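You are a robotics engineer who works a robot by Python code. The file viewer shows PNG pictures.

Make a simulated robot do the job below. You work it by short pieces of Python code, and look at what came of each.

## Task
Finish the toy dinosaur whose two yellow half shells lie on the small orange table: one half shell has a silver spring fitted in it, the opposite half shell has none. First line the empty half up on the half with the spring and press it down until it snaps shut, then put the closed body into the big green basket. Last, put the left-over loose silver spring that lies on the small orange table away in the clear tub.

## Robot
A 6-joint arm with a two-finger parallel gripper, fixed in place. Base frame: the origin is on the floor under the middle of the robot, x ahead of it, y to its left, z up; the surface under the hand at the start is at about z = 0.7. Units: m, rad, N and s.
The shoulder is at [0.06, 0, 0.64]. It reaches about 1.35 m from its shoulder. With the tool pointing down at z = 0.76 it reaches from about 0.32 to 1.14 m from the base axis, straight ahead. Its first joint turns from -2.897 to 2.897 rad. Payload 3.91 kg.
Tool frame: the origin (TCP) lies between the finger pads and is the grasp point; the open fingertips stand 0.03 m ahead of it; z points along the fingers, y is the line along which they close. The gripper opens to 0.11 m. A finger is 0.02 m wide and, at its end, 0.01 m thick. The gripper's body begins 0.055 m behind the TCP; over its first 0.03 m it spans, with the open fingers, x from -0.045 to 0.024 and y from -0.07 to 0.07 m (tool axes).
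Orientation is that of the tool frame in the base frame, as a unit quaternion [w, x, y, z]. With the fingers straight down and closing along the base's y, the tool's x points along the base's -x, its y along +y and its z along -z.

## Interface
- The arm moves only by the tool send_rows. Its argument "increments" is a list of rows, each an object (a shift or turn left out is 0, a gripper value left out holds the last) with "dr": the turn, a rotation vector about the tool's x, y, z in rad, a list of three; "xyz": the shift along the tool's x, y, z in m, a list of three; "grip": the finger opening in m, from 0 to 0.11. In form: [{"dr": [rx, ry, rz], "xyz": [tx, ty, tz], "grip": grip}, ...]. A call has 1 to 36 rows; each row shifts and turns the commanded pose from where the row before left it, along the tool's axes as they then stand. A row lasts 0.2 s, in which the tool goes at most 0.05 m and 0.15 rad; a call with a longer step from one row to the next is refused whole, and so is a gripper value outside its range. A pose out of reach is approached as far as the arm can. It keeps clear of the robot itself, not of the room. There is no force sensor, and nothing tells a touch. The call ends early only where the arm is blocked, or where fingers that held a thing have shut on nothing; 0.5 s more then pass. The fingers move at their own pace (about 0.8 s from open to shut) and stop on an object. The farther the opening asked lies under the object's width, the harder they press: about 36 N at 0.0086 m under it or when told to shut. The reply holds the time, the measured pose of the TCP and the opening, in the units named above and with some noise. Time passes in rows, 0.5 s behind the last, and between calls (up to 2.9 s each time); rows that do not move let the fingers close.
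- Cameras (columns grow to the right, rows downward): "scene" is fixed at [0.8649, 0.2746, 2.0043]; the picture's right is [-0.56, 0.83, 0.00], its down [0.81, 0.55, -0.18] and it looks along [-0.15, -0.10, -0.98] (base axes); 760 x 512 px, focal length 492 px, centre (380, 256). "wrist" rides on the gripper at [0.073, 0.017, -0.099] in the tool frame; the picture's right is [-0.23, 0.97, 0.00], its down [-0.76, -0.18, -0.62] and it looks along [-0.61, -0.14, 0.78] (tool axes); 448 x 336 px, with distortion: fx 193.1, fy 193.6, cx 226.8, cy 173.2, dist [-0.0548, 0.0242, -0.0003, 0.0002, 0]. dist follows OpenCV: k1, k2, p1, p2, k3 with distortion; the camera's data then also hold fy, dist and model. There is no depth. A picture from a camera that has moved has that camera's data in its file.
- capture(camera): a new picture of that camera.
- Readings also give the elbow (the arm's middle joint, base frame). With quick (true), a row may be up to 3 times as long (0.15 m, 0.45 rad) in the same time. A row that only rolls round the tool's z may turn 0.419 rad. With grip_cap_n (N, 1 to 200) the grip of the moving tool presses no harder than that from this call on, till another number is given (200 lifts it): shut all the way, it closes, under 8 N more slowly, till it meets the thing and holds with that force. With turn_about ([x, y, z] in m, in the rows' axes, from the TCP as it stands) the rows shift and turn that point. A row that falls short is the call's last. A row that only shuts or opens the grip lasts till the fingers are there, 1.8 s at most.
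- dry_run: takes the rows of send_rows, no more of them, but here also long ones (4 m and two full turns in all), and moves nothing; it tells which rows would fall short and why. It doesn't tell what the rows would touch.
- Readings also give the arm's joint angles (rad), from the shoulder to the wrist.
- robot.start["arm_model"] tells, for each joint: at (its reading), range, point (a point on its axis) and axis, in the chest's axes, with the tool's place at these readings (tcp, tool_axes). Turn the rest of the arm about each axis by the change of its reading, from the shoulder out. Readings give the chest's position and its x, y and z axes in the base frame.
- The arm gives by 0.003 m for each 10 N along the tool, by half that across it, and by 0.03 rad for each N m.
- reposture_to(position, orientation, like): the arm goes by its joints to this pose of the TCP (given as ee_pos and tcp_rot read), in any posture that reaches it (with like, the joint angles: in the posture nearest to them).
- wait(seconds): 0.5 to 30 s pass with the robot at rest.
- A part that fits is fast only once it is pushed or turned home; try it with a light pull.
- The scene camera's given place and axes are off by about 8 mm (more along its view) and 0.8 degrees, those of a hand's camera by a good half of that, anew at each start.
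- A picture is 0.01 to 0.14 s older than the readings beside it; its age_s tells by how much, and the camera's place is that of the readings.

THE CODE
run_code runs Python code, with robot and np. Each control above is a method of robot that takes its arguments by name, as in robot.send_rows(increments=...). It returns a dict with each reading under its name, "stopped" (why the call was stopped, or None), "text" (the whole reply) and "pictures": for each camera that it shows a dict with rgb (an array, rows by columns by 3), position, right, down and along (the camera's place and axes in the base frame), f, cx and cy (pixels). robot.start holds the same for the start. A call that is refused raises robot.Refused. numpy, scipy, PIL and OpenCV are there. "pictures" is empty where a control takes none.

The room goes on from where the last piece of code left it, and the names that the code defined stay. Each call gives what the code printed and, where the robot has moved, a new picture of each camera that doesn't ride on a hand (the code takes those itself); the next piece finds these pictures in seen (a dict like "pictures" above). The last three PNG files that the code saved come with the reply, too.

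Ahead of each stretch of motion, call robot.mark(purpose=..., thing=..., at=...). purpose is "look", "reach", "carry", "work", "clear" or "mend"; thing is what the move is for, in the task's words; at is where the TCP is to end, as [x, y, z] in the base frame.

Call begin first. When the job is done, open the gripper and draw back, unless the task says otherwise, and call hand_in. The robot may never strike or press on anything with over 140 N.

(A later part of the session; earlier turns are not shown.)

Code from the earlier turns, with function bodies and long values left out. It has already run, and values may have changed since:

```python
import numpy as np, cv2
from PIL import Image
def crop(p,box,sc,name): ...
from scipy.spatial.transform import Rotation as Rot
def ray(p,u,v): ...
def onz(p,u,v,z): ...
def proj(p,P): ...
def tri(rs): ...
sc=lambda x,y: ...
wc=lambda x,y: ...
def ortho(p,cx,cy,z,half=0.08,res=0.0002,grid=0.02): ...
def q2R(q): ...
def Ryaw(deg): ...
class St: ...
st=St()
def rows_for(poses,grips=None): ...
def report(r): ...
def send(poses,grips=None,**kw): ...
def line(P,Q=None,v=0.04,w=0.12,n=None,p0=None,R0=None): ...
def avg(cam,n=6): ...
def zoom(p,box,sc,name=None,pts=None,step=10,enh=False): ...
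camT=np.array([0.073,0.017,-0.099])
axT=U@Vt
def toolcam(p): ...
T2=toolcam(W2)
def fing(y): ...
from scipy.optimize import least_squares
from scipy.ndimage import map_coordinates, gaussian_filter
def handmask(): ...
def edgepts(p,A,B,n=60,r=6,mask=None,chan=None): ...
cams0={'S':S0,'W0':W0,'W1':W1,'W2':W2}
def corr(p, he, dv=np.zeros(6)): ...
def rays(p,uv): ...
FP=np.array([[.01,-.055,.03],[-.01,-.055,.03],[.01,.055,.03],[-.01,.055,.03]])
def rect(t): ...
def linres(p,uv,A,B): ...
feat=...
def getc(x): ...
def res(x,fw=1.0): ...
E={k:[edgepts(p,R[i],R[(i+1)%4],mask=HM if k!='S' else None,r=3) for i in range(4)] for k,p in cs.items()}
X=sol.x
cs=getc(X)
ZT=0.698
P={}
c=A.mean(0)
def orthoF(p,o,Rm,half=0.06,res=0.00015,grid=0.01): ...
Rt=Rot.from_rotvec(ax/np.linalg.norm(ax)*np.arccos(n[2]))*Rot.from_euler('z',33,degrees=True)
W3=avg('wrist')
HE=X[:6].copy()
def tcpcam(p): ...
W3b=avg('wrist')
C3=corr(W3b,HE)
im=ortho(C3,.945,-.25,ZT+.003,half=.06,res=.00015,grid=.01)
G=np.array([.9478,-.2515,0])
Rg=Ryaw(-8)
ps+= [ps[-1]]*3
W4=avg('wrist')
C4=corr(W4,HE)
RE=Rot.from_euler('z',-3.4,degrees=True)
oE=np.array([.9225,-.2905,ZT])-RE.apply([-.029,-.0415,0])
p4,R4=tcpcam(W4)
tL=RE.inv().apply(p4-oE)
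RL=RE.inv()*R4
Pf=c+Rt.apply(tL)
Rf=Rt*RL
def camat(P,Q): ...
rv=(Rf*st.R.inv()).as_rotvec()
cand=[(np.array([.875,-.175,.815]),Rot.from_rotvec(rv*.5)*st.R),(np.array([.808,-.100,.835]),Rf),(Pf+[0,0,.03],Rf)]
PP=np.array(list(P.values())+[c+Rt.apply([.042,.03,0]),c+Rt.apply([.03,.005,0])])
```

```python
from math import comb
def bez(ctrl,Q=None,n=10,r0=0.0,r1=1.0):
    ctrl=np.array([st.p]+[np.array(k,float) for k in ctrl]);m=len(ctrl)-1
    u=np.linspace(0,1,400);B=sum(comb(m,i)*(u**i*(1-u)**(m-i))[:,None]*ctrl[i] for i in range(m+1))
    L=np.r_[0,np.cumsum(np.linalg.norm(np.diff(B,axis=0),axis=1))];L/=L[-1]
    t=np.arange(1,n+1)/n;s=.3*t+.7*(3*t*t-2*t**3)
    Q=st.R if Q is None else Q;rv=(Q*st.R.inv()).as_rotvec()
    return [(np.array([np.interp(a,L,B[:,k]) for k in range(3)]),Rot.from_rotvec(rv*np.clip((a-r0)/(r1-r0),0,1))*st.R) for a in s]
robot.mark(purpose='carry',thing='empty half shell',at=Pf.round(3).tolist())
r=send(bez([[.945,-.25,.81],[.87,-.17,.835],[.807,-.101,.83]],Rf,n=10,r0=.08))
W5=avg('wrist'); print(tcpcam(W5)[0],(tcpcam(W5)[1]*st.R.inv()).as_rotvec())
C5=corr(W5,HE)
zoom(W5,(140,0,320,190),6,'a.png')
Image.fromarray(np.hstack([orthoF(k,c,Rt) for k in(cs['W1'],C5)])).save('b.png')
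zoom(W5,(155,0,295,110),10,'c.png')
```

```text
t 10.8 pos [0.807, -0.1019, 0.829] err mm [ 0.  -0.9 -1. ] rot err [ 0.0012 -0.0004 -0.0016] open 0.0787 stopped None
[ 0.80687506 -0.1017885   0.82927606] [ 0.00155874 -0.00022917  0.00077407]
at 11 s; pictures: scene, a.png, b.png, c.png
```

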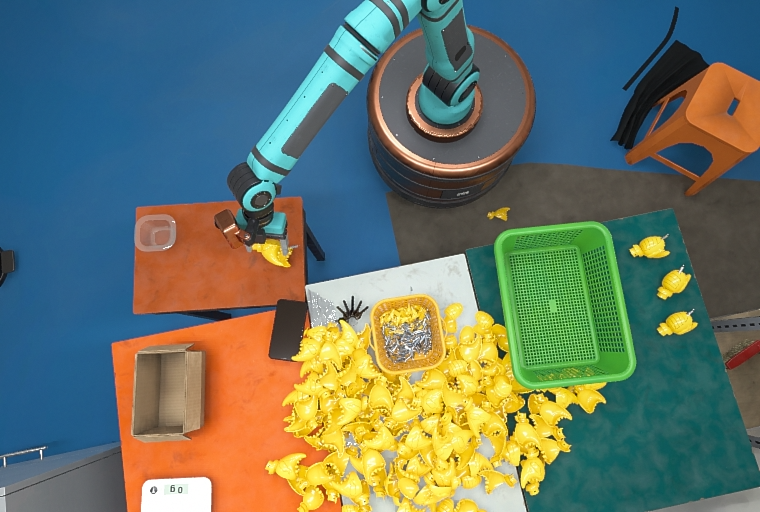

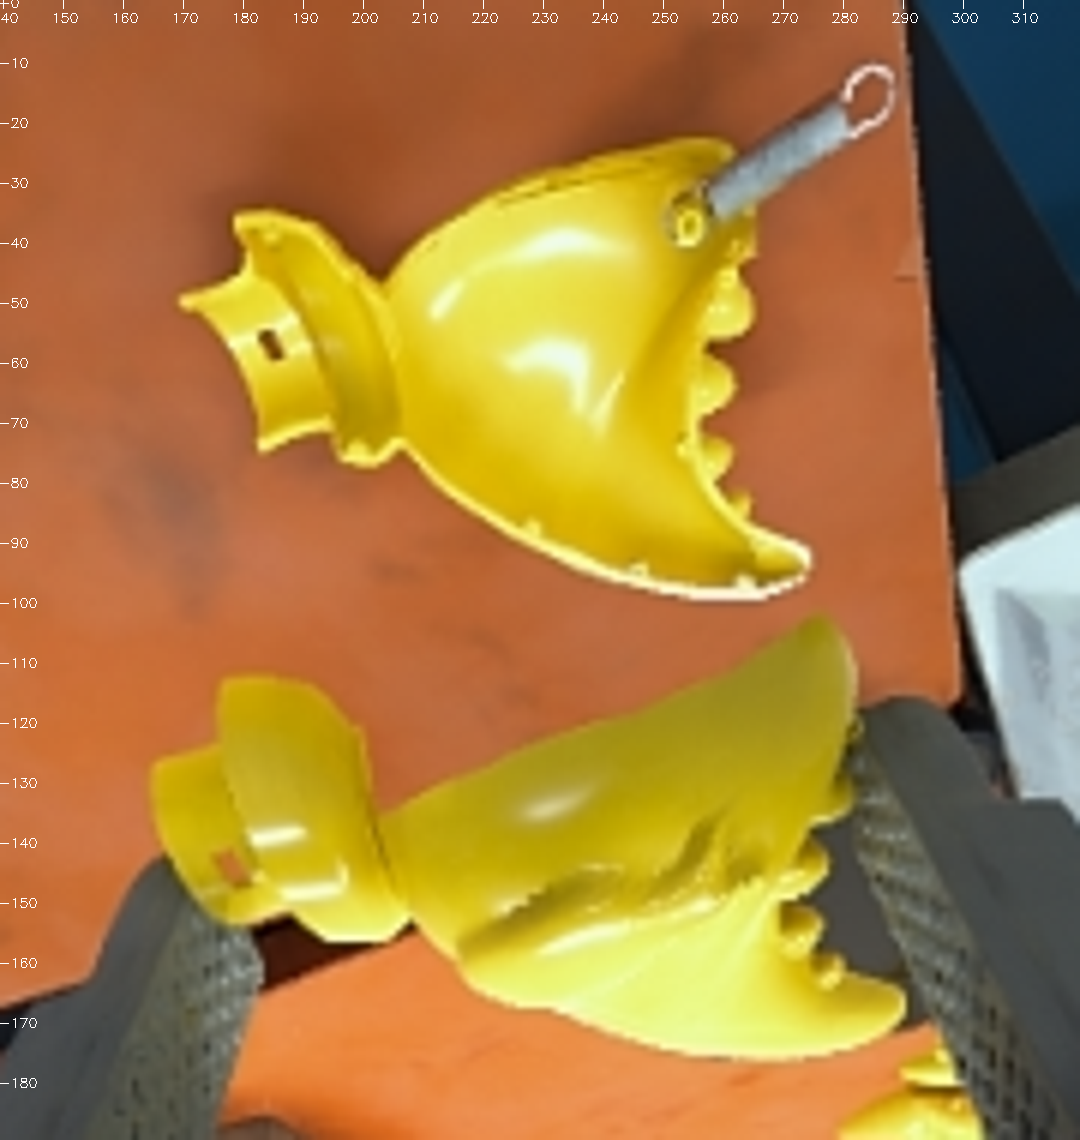

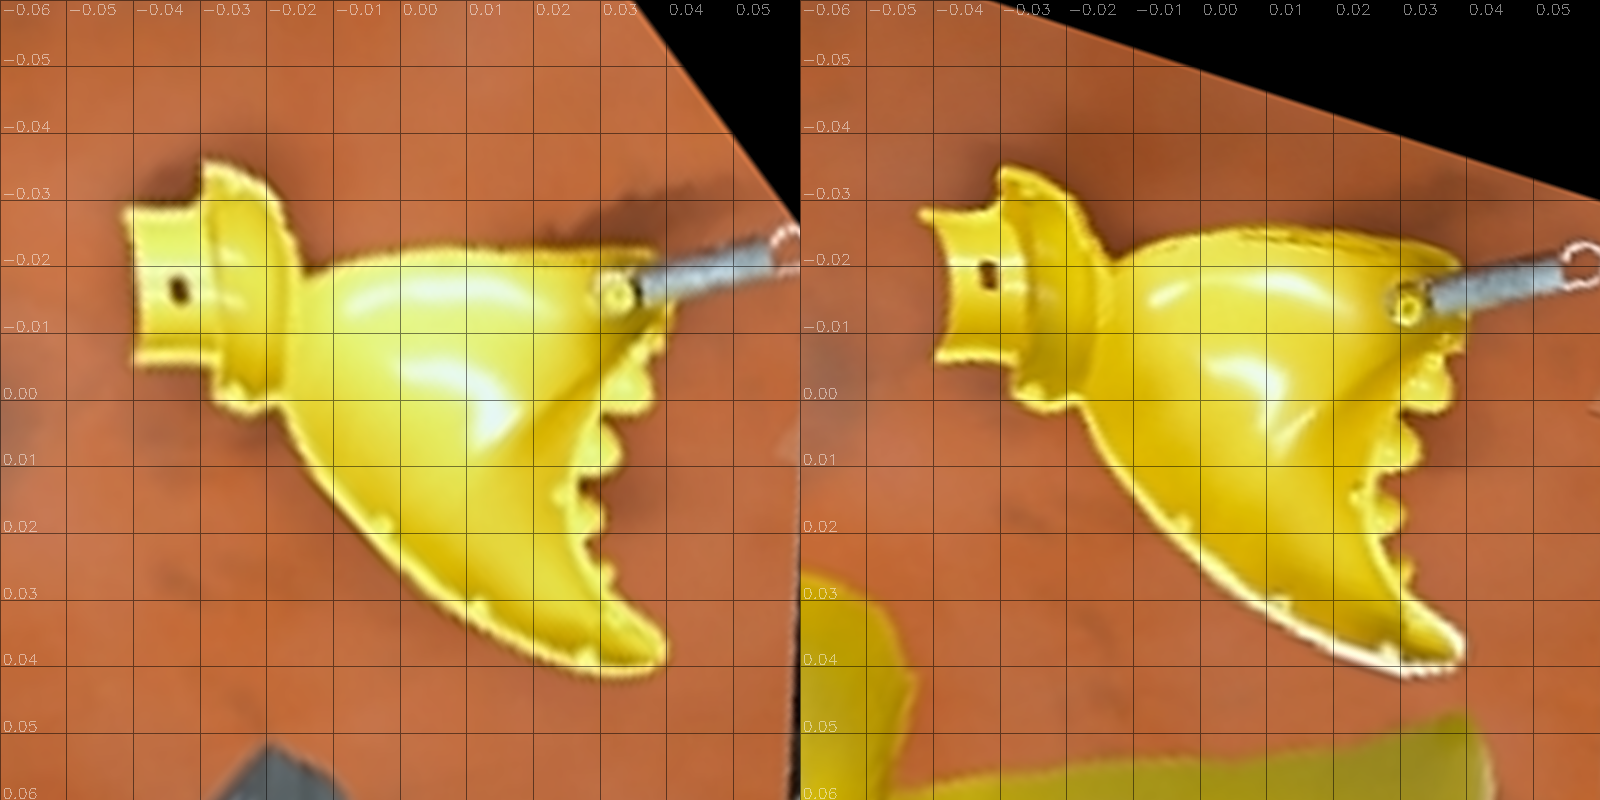

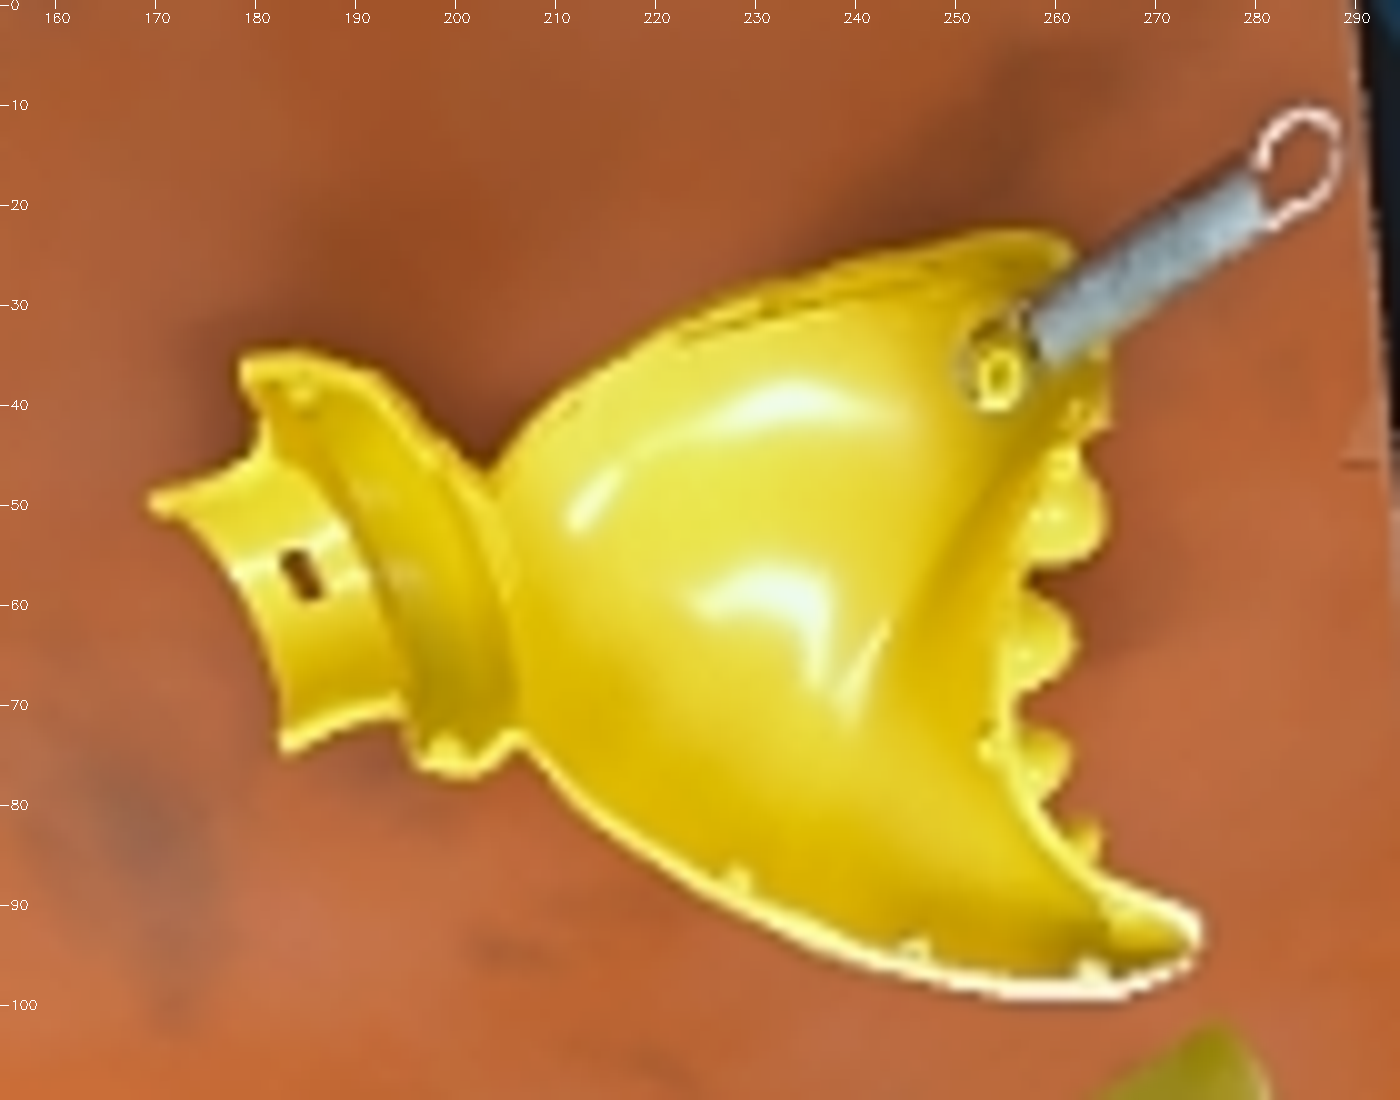

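```python
cams0['W5']=W5
HM2=np.zeros((336,448),np.uint8);cv2.fillPoly(HM2,[np.array([(0,336),(0,250),(100,200),(140,160),(160,120),(175,108),(275,97),(290,112),(310,115),(400,170),(448,200),(448,336)])],1)
R=rect(X[12:18])
E['W5']=[edgepts(C5,R[i],R[(i+1)%4],mask=HM2,r=3) for i in range(4)]
feat={'holeE':feat['holeE'],'holeS':{'W0':(239.1,105.8),'W1':(255.9,81.1),'W5':(184.6,57.0)},'spr':feat['spr'],
'post':{'W1':(299.9,31.9),'W5':(254.2,37.1)},'pin1':{'W1':(296.1,81.7),'W5':(228.2,87.4)},'pin2':{'W1':(313.7,79.4),'W5':(245.9,94.4)},'pin3':{'W1':(330.4,72.4),'W5':(263.5,96.6)},'pin4':{'W1':(312.5,59.2),'W5':(253.3,74.2)}}
x0=np.r_[X,np.zeros(6)]
sol=least_squares(res,x0,x_scale=.001);X5=sol.x;cs=getc(X5);print(sol.cost,np.round(X5[:18],4),np.round(X5[18:].reshape(-1,6),4))
for n_,f in feat.items():
    Xp,e=tri([(cs[k]['position'],rays(cs[k],u)[0]) for k,u in f.items()]);print(n_,Xp.round(4),(Rt.inv().apply(Xp-c)*1e3).round(1),np.round(e,4))
def ymask(im):
    im=im.astype(float);return im[...,1]-0.5*im[...,0]-0.35*im[...,2]
from skimage import measure
```

```text
18.622109700553413 [-1.300e-03  2.200e-03  2.500e-03 -5.000e-04 -4.000e-04 -1.700e-03
  4.300e-03 -1.000e-03 -1.200e-03  1.000e-03 -4.100e-03  5.600e-03
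  6.389e-01 -1.413e-01 -9.171e-01  4.602e-01  2.968e-01  6.967e-01] [[ 0.      0.     -0.      0.0005  0.0002  0.0007]
 [ 0.     -0.0002  0.0001 -0.0006 -0.0004  0.0001]
 [-0.0001 -0.0001  0.0001 -0.0004  0.0001 -0.0002]
 [ 0.0001  0.0002 -0.0001  0.0003  0.0003 -0.0003]]
holeE [ 0.9334 -0.2848  0.7091] [  -6.8 -225.7  -23.6] [0.0002 0.0003 0.0004 0.0001]
holeS [ 0.8164 -0.1312  0.7088] [-18.2 -33.5  -9. ] [0.0002 0.0002 0.0001]
spr [ 0.7595 -0.1777  0.7024] [-87.6 -41.9  14.3] [0. 0.]
post [ 0.7783 -0.0789  0.7246] [-14.4  30.3   9.8] [0.0001 0.0001]
pin1 [ 0.8246 -0.0881  0.7303] [18.6 -2.6 -0.3] [0. 0.]
pin2 [ 0.8268 -0.0692  0.7329] [30.9 12.1 -2.1] [0. 0.]
pin3 [ 0.8236 -0.0518  0.7355] [38.3 28.4 -1.8] [0.0002 0.0002]
pin4 [ 0.8064 -0.0688  0.7293] [14.2 23.5  2. ] [0.0001 0.0001]
Traceback (most recent call last):
  File "code17", line 14, in <module>
    from skimage import measure
ModuleNotFoundError: No module named 'skimage'
at 11 s; pictures: none, as the robot has not moved
```

```python
def outline(p,o,Rm,thr=None):
    # subpixel outline in the picture, returned as pixels, plus first local xy
    rs=.0002;im=orthoF(p,o,Rm,half=.06,res=rs,grid=0).astype(float)
    g=(im[...,1]-im[...,2])/(im[...,0]+20)
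    hue=im[...,1]/(im[...,0]+1)
    m=((hue>.68)&(im[...,0]>110)&((g>.12)|(im[...,1]>225))).astype(np.uint8)
    n_,lab=cv2.connectedComponents(m);m=(lab==lab[300,350]).astype(np.uint8)
    ct=max(cv2.findContours(m,cv2.RETR_EXTERNAL,cv2.CHAIN_APPROX_NONE)[0],key=len)[:,0,:].astype(float)
    from scipy.ndimage import gaussian_filter1d
    ct=gaussian_filter1d(ct,3,axis=0,mode='wrap');tg=np.roll(ct,-2,0)-np.roll(ct,2,0);tg/=np.linalg.norm(tg,axis=1)[:,None];nr=np.stack([tg[:,1],-tg[:,0]],1)
    Y=gaussian_filter(im@[.3,.59,.11],1.5);s=np.arange(-7,7.01,.25)
    q=ct[:,None,:]+s[None,:,None]*nr[:,None,:];pr=map_coordinates(Y,[q[...,1],q[...,0]],order=3)
    gr=np.gradient(pr,axis=1);gr*=np.sign(gr.sum());k=gr.argmax(1);ct=q[np.arange(len(k)),k][::2]
    xy=np.stack([-.06+(ct[:,1]+.5)*rs,-.06+(ct[:,0]+.5)*rs],1)
    return proj(p,o+Rm.apply(np.c_[xy,np.zeros(len(xy))])),xy
def toplane(p,uv,o,Rm):
    d=Rm.inv().apply(rays(p,uv));e=Rm.inv().apply(p['position']-o);return (e-d*(e[2]/d[:,2])[:,None])[:,:2]
from scipy.spatial import cKDTree
def sdist(xy,ref):
    t=np.roll(ref,-2,0)-np.roll(ref,2,0);t/=np.linalg.norm(t,axis=1)[:,None]+1e-12;nr=np.stack([t[:,1],-t[:,0]],1)
    _,i=cKDTree(ref).query(xy);return ((xy-ref[i])*nr[i]).sum(1)
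OL={k:outline(cs[k],c,Rt) for k in('S','W0','W1','W5')}
def rimsel(xy,held=False):
    x,y=xy.T*1e3
    a=(x<-26)&(y>-40.5)&(y<-33); b=(x<-30.5)&(y>-29.5)&(y<-19)
    back=(x>(22 if held else 3))&(x>y*.9+5); tip=(x>30)&(y>30)
    far=((x>-8)&(y>-39)&(y<-30))|((x>-3)&(y>-29)&(y<-18))
    return a|b|back|tip|(far&(not held))
def fres(v,keys,ret=False):
    o=c+Rt.apply([0,0,v[0]]);Rm=Rt*Rot.from_rotvec([v[1],v[2],0])
    ref=toplane(cs['W5'],OL['W5'][0],o,Rm);out=[]
    for i,k in enumerate(keys):
        uv,xy=OL[k];sh=v[3+3*i:5+3*i]
        e=sdist(toplane(cs[k],uv[rimsel(xy)],o,Rm)+sh,ref)-v[5+3*i]
        out+=[e/{'S':.0015,'W0':.0012,'W1':.0005}[k],sh/{'S':.001,'W0':.0006,'W1':.0004}[k]]
        if ret: print(k,e.std())
    return np.concatenate(out)
for keys in(['W1'],['S'],['W0'],['S','W0','W1']):
    so=least_squares(fres,np.zeros(3+3*len(keys)),args=(keys,),x_scale=[.001,.02,.02]+[.001]*3*len(keys),loss='soft_l1');print(keys,so.x[0],np.degrees(so.x[1:3]),(so.x[3:]*1e3).round(2))
fres(so.x,keys,True)
c2=c+Rt.apply([0,0,so.x[0]]);Rt2=Rt*Rot.from_rotvec([so.x[1],so.x[2],0]);print(Rt2.apply([0,0,1]),np.degrees(np.arccos(Rt2.apply([0,0,1])[2])))
im=orthoF(cs['W5'],c2,Rt2,res=.0001)
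for k,col in zip(('S','W0','W1','W5'),[(0,0,255),(255,0,255),(0,160,0),(0,0,0)]):
    uv,xy=OL[k]
    for x,y in toplane(cs[k],uv[rimsel(xy)],c2,Rt2): cv2.circle(im,(int((y+.06)/.0001),int((x+.06)/.0001)),1,col,-1)
Image.fromarray(im).save('a.png')
```

```text
['W1'] 0.001692646170729387 [3.85688165 5.06864408] [0.04 0.17 0.11]
['S'] 0.0015620184563744542 [6.54693238 7.93989302] [-0.16  0.93  0.54]
['W0'] 0.000664797914035188 [6.47802864 8.61757199] [-0.16  0.22  0.2 ]
['S', 'W0', 'W1'] 0.0013184871745869358 [5.08134466 6.39790245] [-0.16  1.03  0.73 -0.44  0.2   0.38  0.18  0.04  0.02]
S 0.0004412480542364612
W0 0.00033036724800327815
W1 0.0001738627997553293
[-0.22991179 -0.19835741  0.95278272] 17.67713848156509
at 11 s; pictures: a.png
```

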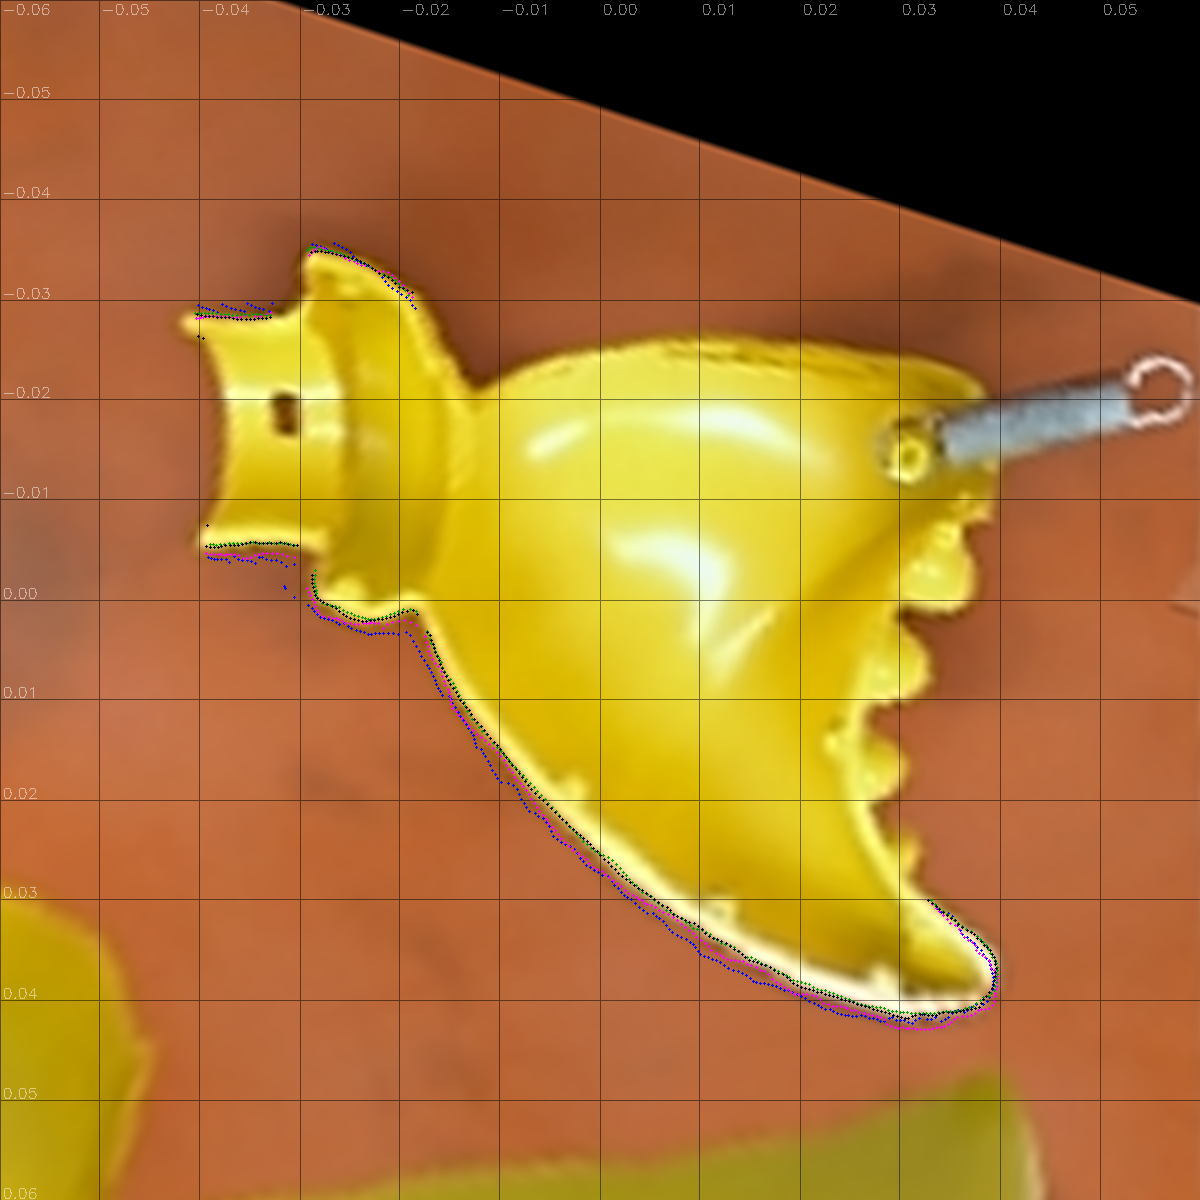

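```python
HE=X5[:6].copy();cs['W3']=corr(W3,HE);cs['W4']=corr(W4,HE)
OE={k:outline(cs[k],oE,RE) for k in('S','W0','W1','W2','W3','W4')}
uv5,xy5=OL['W5'];x_,y_=xy5.T*1e3
m_rim=rimsel(xy5);m_rimH=rimsel(xy5,True)
m_arch=(x_<-21)&(y_>-8)&(y_<35)
m_teeth=(y_>27)&(((x_>-5)&(x_<2.5)&(y_>33))|((x_>3.5)&(x_<11)&(y_>30))|((x_>15)&(x_<20)&(y_>29)))
m_rimH&=~((y_<-39)&(x_>-27.5));m_rim&=~((y_<-39)&(x_>-27.5)&(x_<-6.5))
holeL={'S':(265,249.1),'W0':(239.1,105.8),'W1':(255.9,81.1),'W5':(184.6,57.0)}
holeU={'S':(193.9,253.7),'W1':(182.5,177.2),'W2':(184.3,142.4),'W3':(181.8,130.1),'W4':(178.1,143.9)}
sig={'S':.0015,'W0':.0015,'W1':.0006,'W2':.0005,'W3':.0004,'W4':.0004,'W5':.0004,'W6':.0004,'W7':.0004}
def joint(v,KL,KU,tilt=1e-4,ret=False):
    o=c+Rt.apply([0,0,v[0]]);Rm=Rt*Rot.from_rotvec([v[1],v[2],0])
    oU=oE+np.array([v[3],v[4],v[17]]);RU=RE*Rot.from_rotvec([v[15],v[16],v[5]])
    z=np.zeros(len(uv5));z[m_arch]=np.polyval(v[6:11],(y_[m_arch]-13)/22);z[m_teeth]=v[11]
    d=Rm.inv().apply(rays(cs['W5'],uv5));e=Rm.inv().apply(cs['W5']['position']-o);M=e+d*((z-e[2])/d[:,2])[:,None]
    h=v[12:15];out=[v[15:17]/tilt,v[17:18]/.001,(toplane(cs['W5'],proj(cs['W5'],o+Rm.apply(h)),c,Rt)-toplane(cs['W5'],holeL['W5'],c,Rt))[0]/.0002];j=18
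    for low,keys in((1,KL),(0,KU)):
        for k in keys:
            sh=v[j:j+2];inf=v[j+2];j+=3
            m=(m_rim if low else m_rimH)|m_arch|m_teeth
            f=(lambda A:o+Rm.apply(A)) if low else (lambda A:oU+RU.apply(A*[1,1,-1]))
            fr=(c,Rt) if low else (oE,RE);ref=(OL if low else OE)[k][1]
            sg=sig[k]*(1.6 if (k=='W1' and not low) else 1)
            ee=sdist(toplane(cs[k],proj(cs[k],f(M[m])),*fr)+sh,ref)-inf
            out+=[ee/sg,sh/.0007,[inf/(sg*.5)]]
            H=holeL if low else holeU
            if k in H: out.append((toplane(cs[k],proj(cs[k],f(h)),*fr)+sh-toplane(cs[k],H[k],*fr))[0]/(sg*.5))
            if ret: print(low,k,round(ee.std()*1e3,2),(sh*1e3).round(2),round(inf*1e3,2))
    return (o,Rm,oU,RU,M) if ret else np.concatenate(out)
for KL,KU,tl in((['W1'],['W1','W2','W3','W4'],1e-4),(['S','W0','W1'],['S','W0','W1','W2','W3','W4'],.1),(['S','W0','W1'],['S','W0','W1','W2','W3','W4'],1e-4)):
    v0=np.zeros(18+3*len(KL+KU));v0[:3]=[.0013,.05,.07];v0[6:11]=[0,0,.008,.004,-.016];v0[12:15]=[-.018,-.033,-.01]
    xs=np.full(len(v0),.001);xs[[1,2,5,15,16]]=.02
    sj=least_squares(joint,v0,args=(KL,KU,tl),x_scale=xs,loss='soft_l1',max_nfev=30);v=sj.x
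    print(sj.cost,'z',v[0],'tilt',np.degrees(v[1:3]),'U',v[[3,4,17]]*1e3,np.degrees(v[[15,16,5]]),'arch',(np.polyval(v[6:11],[-1,-.5,0,.5,1])*1e3).round(1),'teeth',v[11]*1e3,'hole',v[12:15]*1e3)
oL,RLo,oU,RU,M=joint(v,KL,KU,ret=True);print(RLo.apply([0,0,1]),np.degrees(np.arccos(RLo.apply([0,0,1])[2])),(oL+RLo.apply(M[m_arch]))[:,2].min())
mm=m_rimH|m_arch|m_teeth
zoom(W4,(150,80,310,190),9,'a.png',pts=[proj(cs['W4'],oU+RU.apply(M[mm]*[1,1,-1])),OE['W4'][0][::3]])
```

```text
400.84566219878207 z 0.004405743903825679 tilt [7.35361288 8.04970589] U [-0.41470115 -0.86856509  1.05215464] [-1.58599477e-03  3.20907177e-04  9.99130211e-01] arch [-16.  -17.6 -17.6 -15.7  -8.7] teeth -3.463569970959039 hole [-17.52920928 -34.27196045  -7.91592729]
433.2757571516579 z 0.003230548524092857 tilt [6.06385234 7.49305894] U [-0.77839359 -1.13894498  1.40412008] [-3.52181907 -1.54300958  0.44124628] arch [-16.6 -18.6 -19.2 -17.1  -9.3] teeth -4.31022149253415 hole [-17.47567353 -34.28283191  -8.07693784]
541.9477537296916 z 0.0040583234296562845 tilt [5.86360461 6.98369793] U [ 0.10580832 -1.20801634  0.23417642] [-2.08819215e-03  3.24569627e-04  1.00693963e+00] arch [-16.5 -18.  -18.  -16.   -8.6] teeth -3.28408725256593 hole [-17.80309892 -34.1624717   -8.44517468]
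1 S 0.79 [ 2.75 -0.36] -0.86
1 W0 0.4 [ 1.16 -0.15] -0.46
1 W1 0.24 [ 0.57 -0.5 ] -0.02
0 S 0.43 [-1.54  0.08] -0.63
0 W0 0.81 [-0.16 -0.68] -2.17
0 W1 0.8 [ 0.41 -0.84] -2.42
0 W2 0.36 [-0.31 -0.59] -1.54
0 W3 0.3 [-0.78  0.23] -1.56
0 W4 0.37 [ 0.54 -0.14] -1.77
[-0.21407957 -0.20419978  0.9552342 ] 17.208553789267565 0.7026593183600421
at 11 s; pictures: a.png
```

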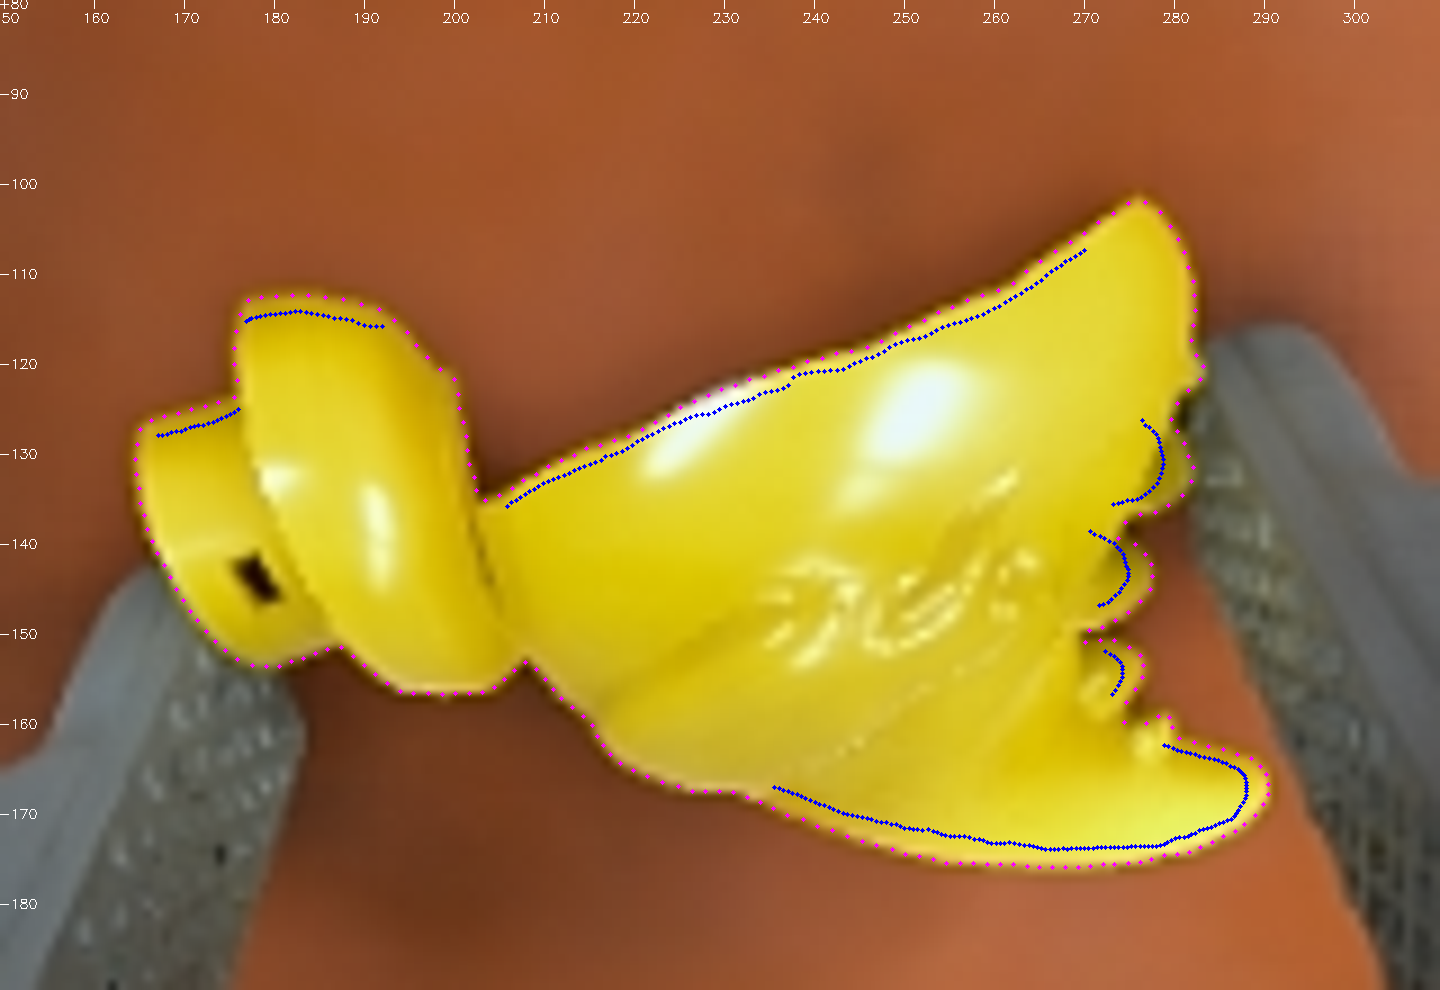

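```python
def joint2(v,KL,KU,tl):
    ks=KL+KU
    return np.r_[joint(v,KL,KU,tl),np.repeat([v[20+3*i]/({'S':.001,'W0':.0006}.get(k,.00005)) for i,k in enumerate(ks)],10)]
for KL,KU,tl in((['W1'],['W1','W2','W3','W4'],1e-4),(['W1'],['W1','W2','W3','W4'],.1),(['S','W0','W1'],['S','W0','W1','W2','W3','W4'],1e-4),(['S','W0','W1'],['S','W0','W1','W2','W3','W4'],.1)):
    v0=np.zeros(18+3*len(KL+KU));v0[:3]=[.0013,.05,.07];v0[6:11]=[0,0,.008,.004,-.016];v0[12:15]=[-.018,-.033,-.01]
    xs=np.full(len(v0),.001);xs[[1,2,5,15,16]]=.02
    sj=least_squares(joint2,v0,args=(KL,KU,tl),x_scale=xs,loss='soft_l1',max_nfev=30);v=sj.x
    print(round(sj.cost),'z',v[0].round(4),'tilt',np.degrees(v[1:3]).round(1),'U',(v[[3,4,17]]*1e3).round(1),np.degrees(v[[15,16,5]]).round(1),'arch',(np.polyval(v[6:11],[-1,-.5,0,.5,1])*1e3).round(1),'teeth',(v[11]*1e3).round(1),'hole',(v[12:15]*1e3).round(1))
oL,RLo,oU,RU,M=joint(v,KL,KU,ret=True);print(RLo.apply([0,0,1]),np.degrees(np.arccos(RLo.apply([0,0,1])[2])),(oL+RLo.apply(M[m_arch]))[:,2].min())
zoom(W4,(150,80,310,190),9,'a.png',pts=[proj(cs['W4'],oU+RU.apply(M[mm]*[1,1,-1]))])
im=orthoF(cs['W5'],oL,RLo,res=.0001)
for k,col in zip(('S','W3'),[(0,0,255),(0,0,0)]):
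    for x,y in toplane(cs[k],OE[k][0],oU,RU): cv2.circle(im,(int((y+.06)/.0001),int((x+.06)/.0001)),1,col,-1)
Image.fromarray(im).save('b.png')
```

```text
769 z -0.0027 tilt [14.5 13.7] U [-1.8  0.6  0.6] [-0.  -0.   0.8] arch [-13.9 -15.7 -16.1 -14.7  -8.3] teeth -5.5 hole [-15.4 -36.6  -6.1]
480 z -0.0025 tilt [ 9.5 10. ] U [-0.3 -0.7 -0.3] [-6.4 -6.   1. ] arch [-18.1 -21.3 -22.8 -21.2 -12.9] teeth -7.8 hole [-16.1 -35.9  -7.6]
1056 z -0.0018 tilt [11.4 11.4] U [-2.6  0.7  2.2] [-0. -0.  1.] arch [-14.7 -16.3 -16.7 -14.9  -8.1] teeth -5.2 hole [-15.7 -35.7  -6.5]
611 z -0.0008 tilt [ 9.3 10.3] U [-1.  -0.4  1.1] [-6.4 -5.5  0.9] arch [-17.4 -20.4 -21.8 -20.2 -12.2] teeth -7.4 hole [-16.3 -35.5  -7.7]
1 S 0.77 [-2.35 -1.49] -0.12
1 W0 0.38 [-0.35 -0.38] 0.0
1 W1 0.25 [-0.95  0.51] 0.07
0 S 0.4 [-1.52  0.6 ] 0.49
0 W0 0.74 [-1.12 -0.28] -0.53
0 W1 0.73 [-1.06  0.1 ] -0.06
0 W2 0.38 [-1.04 -0.1 ] 0.01
0 W3 0.36 [-1.44  0.6 ] 0.01
0 W4 0.43 [-0.23  0.34] -0.01
[-0.13355365 -0.22267369  0.96570174] 15.049527136329925 0.6968414799107797
at 11 s; pictures: a.png, b.png
```

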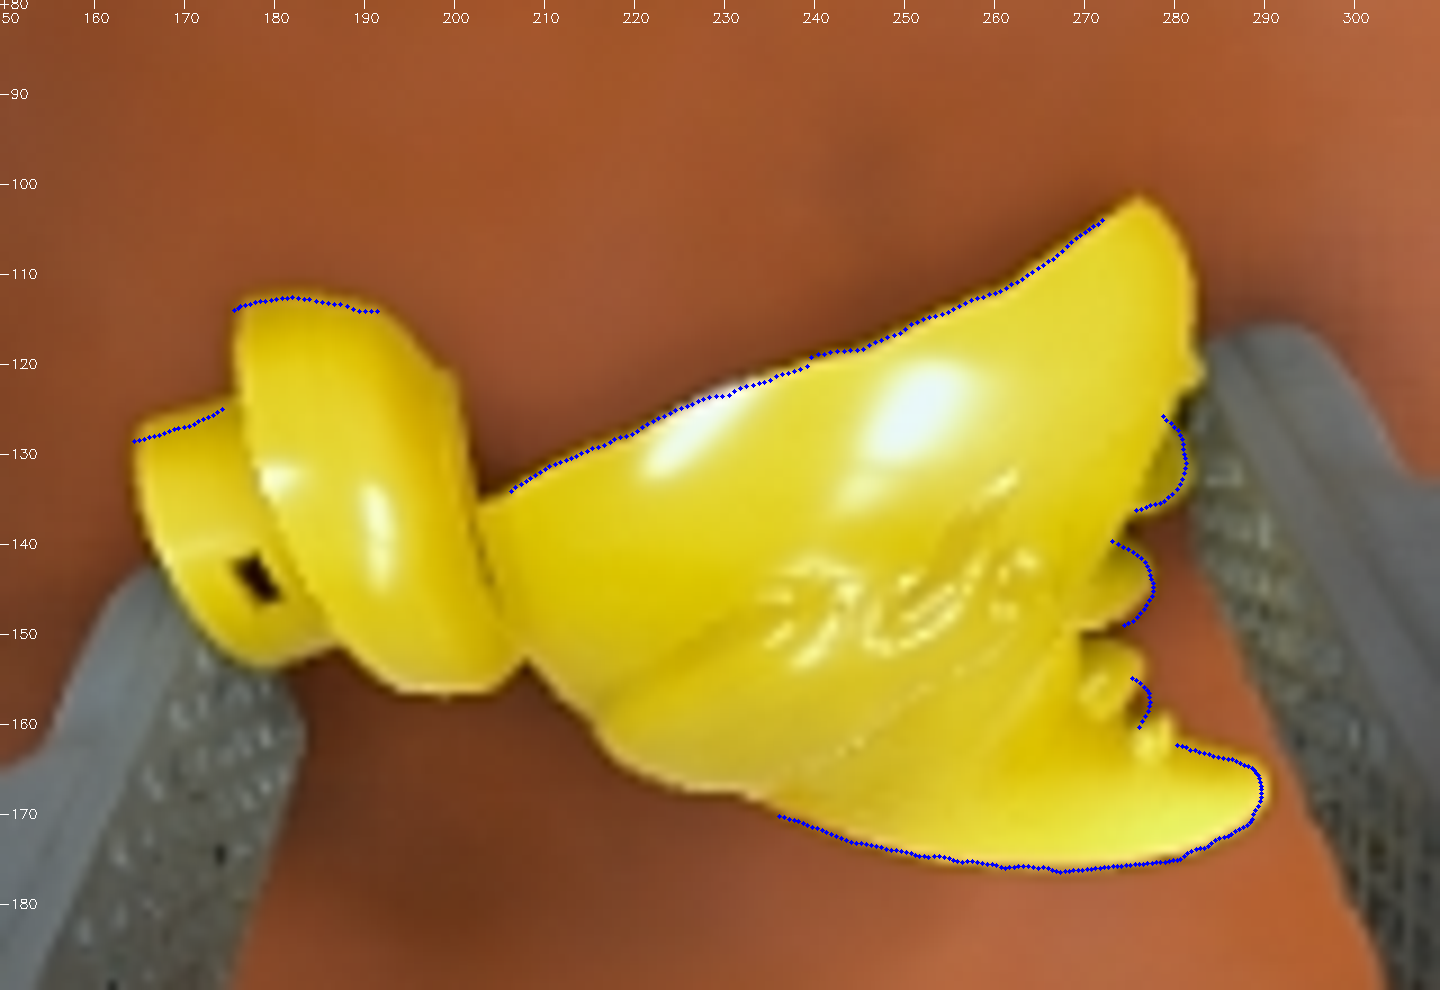

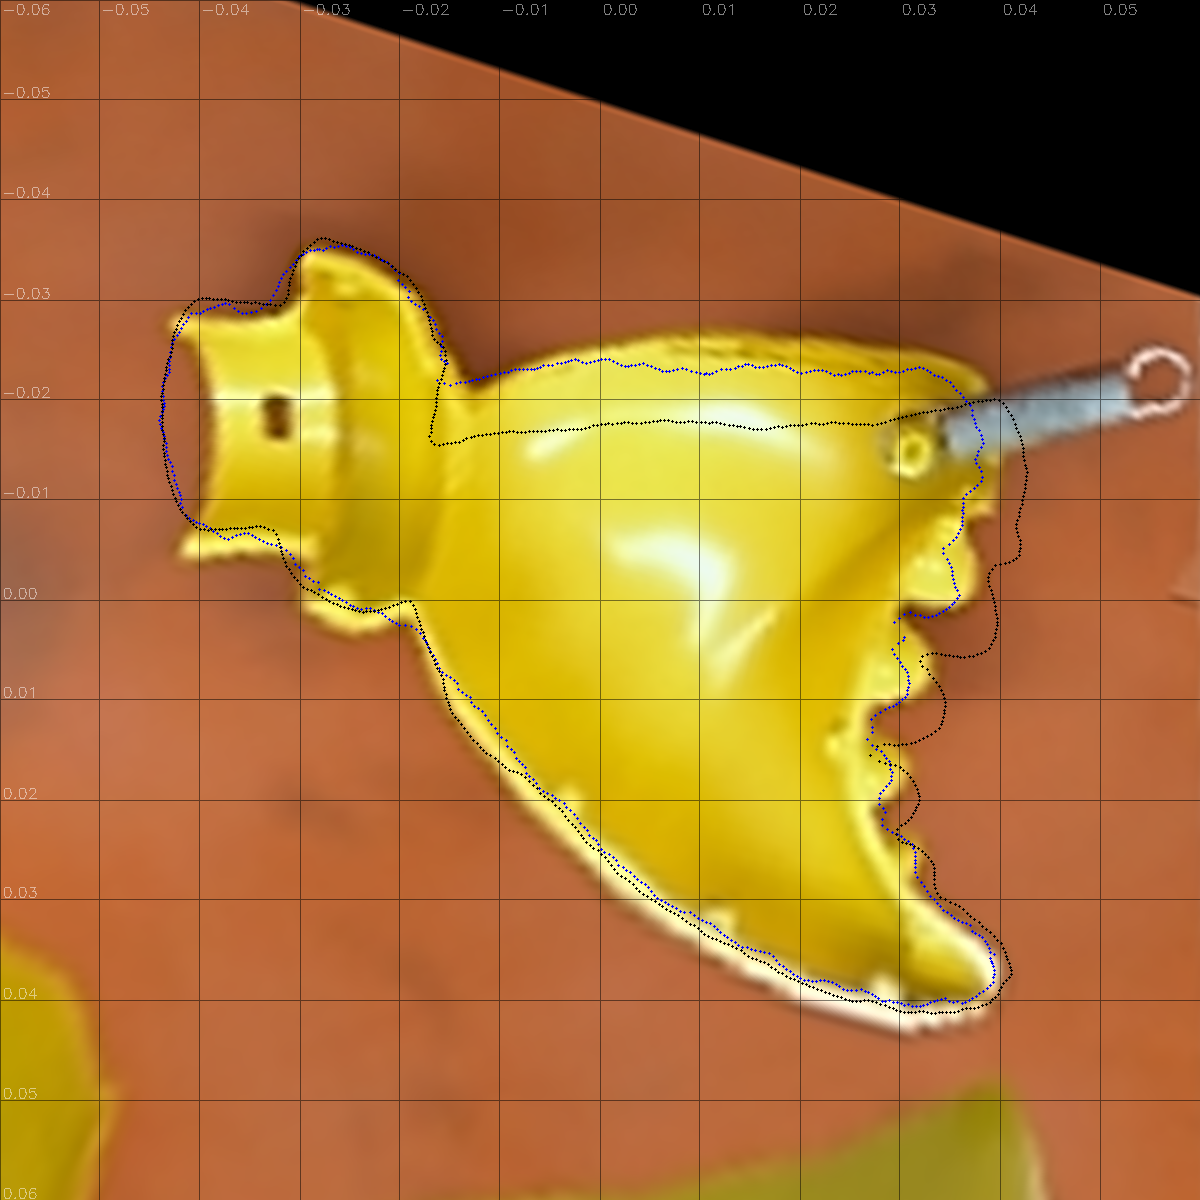

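```python
S5=avg('scene',12);zoom(S5,(240,225,305,275),20,'a.png',step=5)
zoom(W5,(240,5,295,62),20,'b.png',step=5)
zoom(W5,(163,28,218,85),20,'c.png',step=5)
for k in('S','W0','W1','W5'):
    for nm,pt in(('neck',[-.017,-.04,0]),('post',[-.014,.03,0]),('tip',[.038,.036,0])):
        d=Rt.inv().apply(cs[k]['position']-c)-pt;print(k,nm,(d/d[2]).round(2)[:2],end=' ')
    print()
```

```text
S neck [0.71 0.25] S post [0.7  0.18] S tip [0.66 0.18] 
W0 neck [0.14 0.17] W0 post [0.13 0.03] W0 tip [0.02 0.01] 
W1 neck [0.17 0.06] W1 post [ 0.16 -0.21] W1 tip [-0.04 -0.24] 
W5 neck [-0.06  0.26] W5 post [-0.08 -0.09] W5 tip [-0.34 -0.12]
at 11 s; pictures: a.png, b.png, c.png
```

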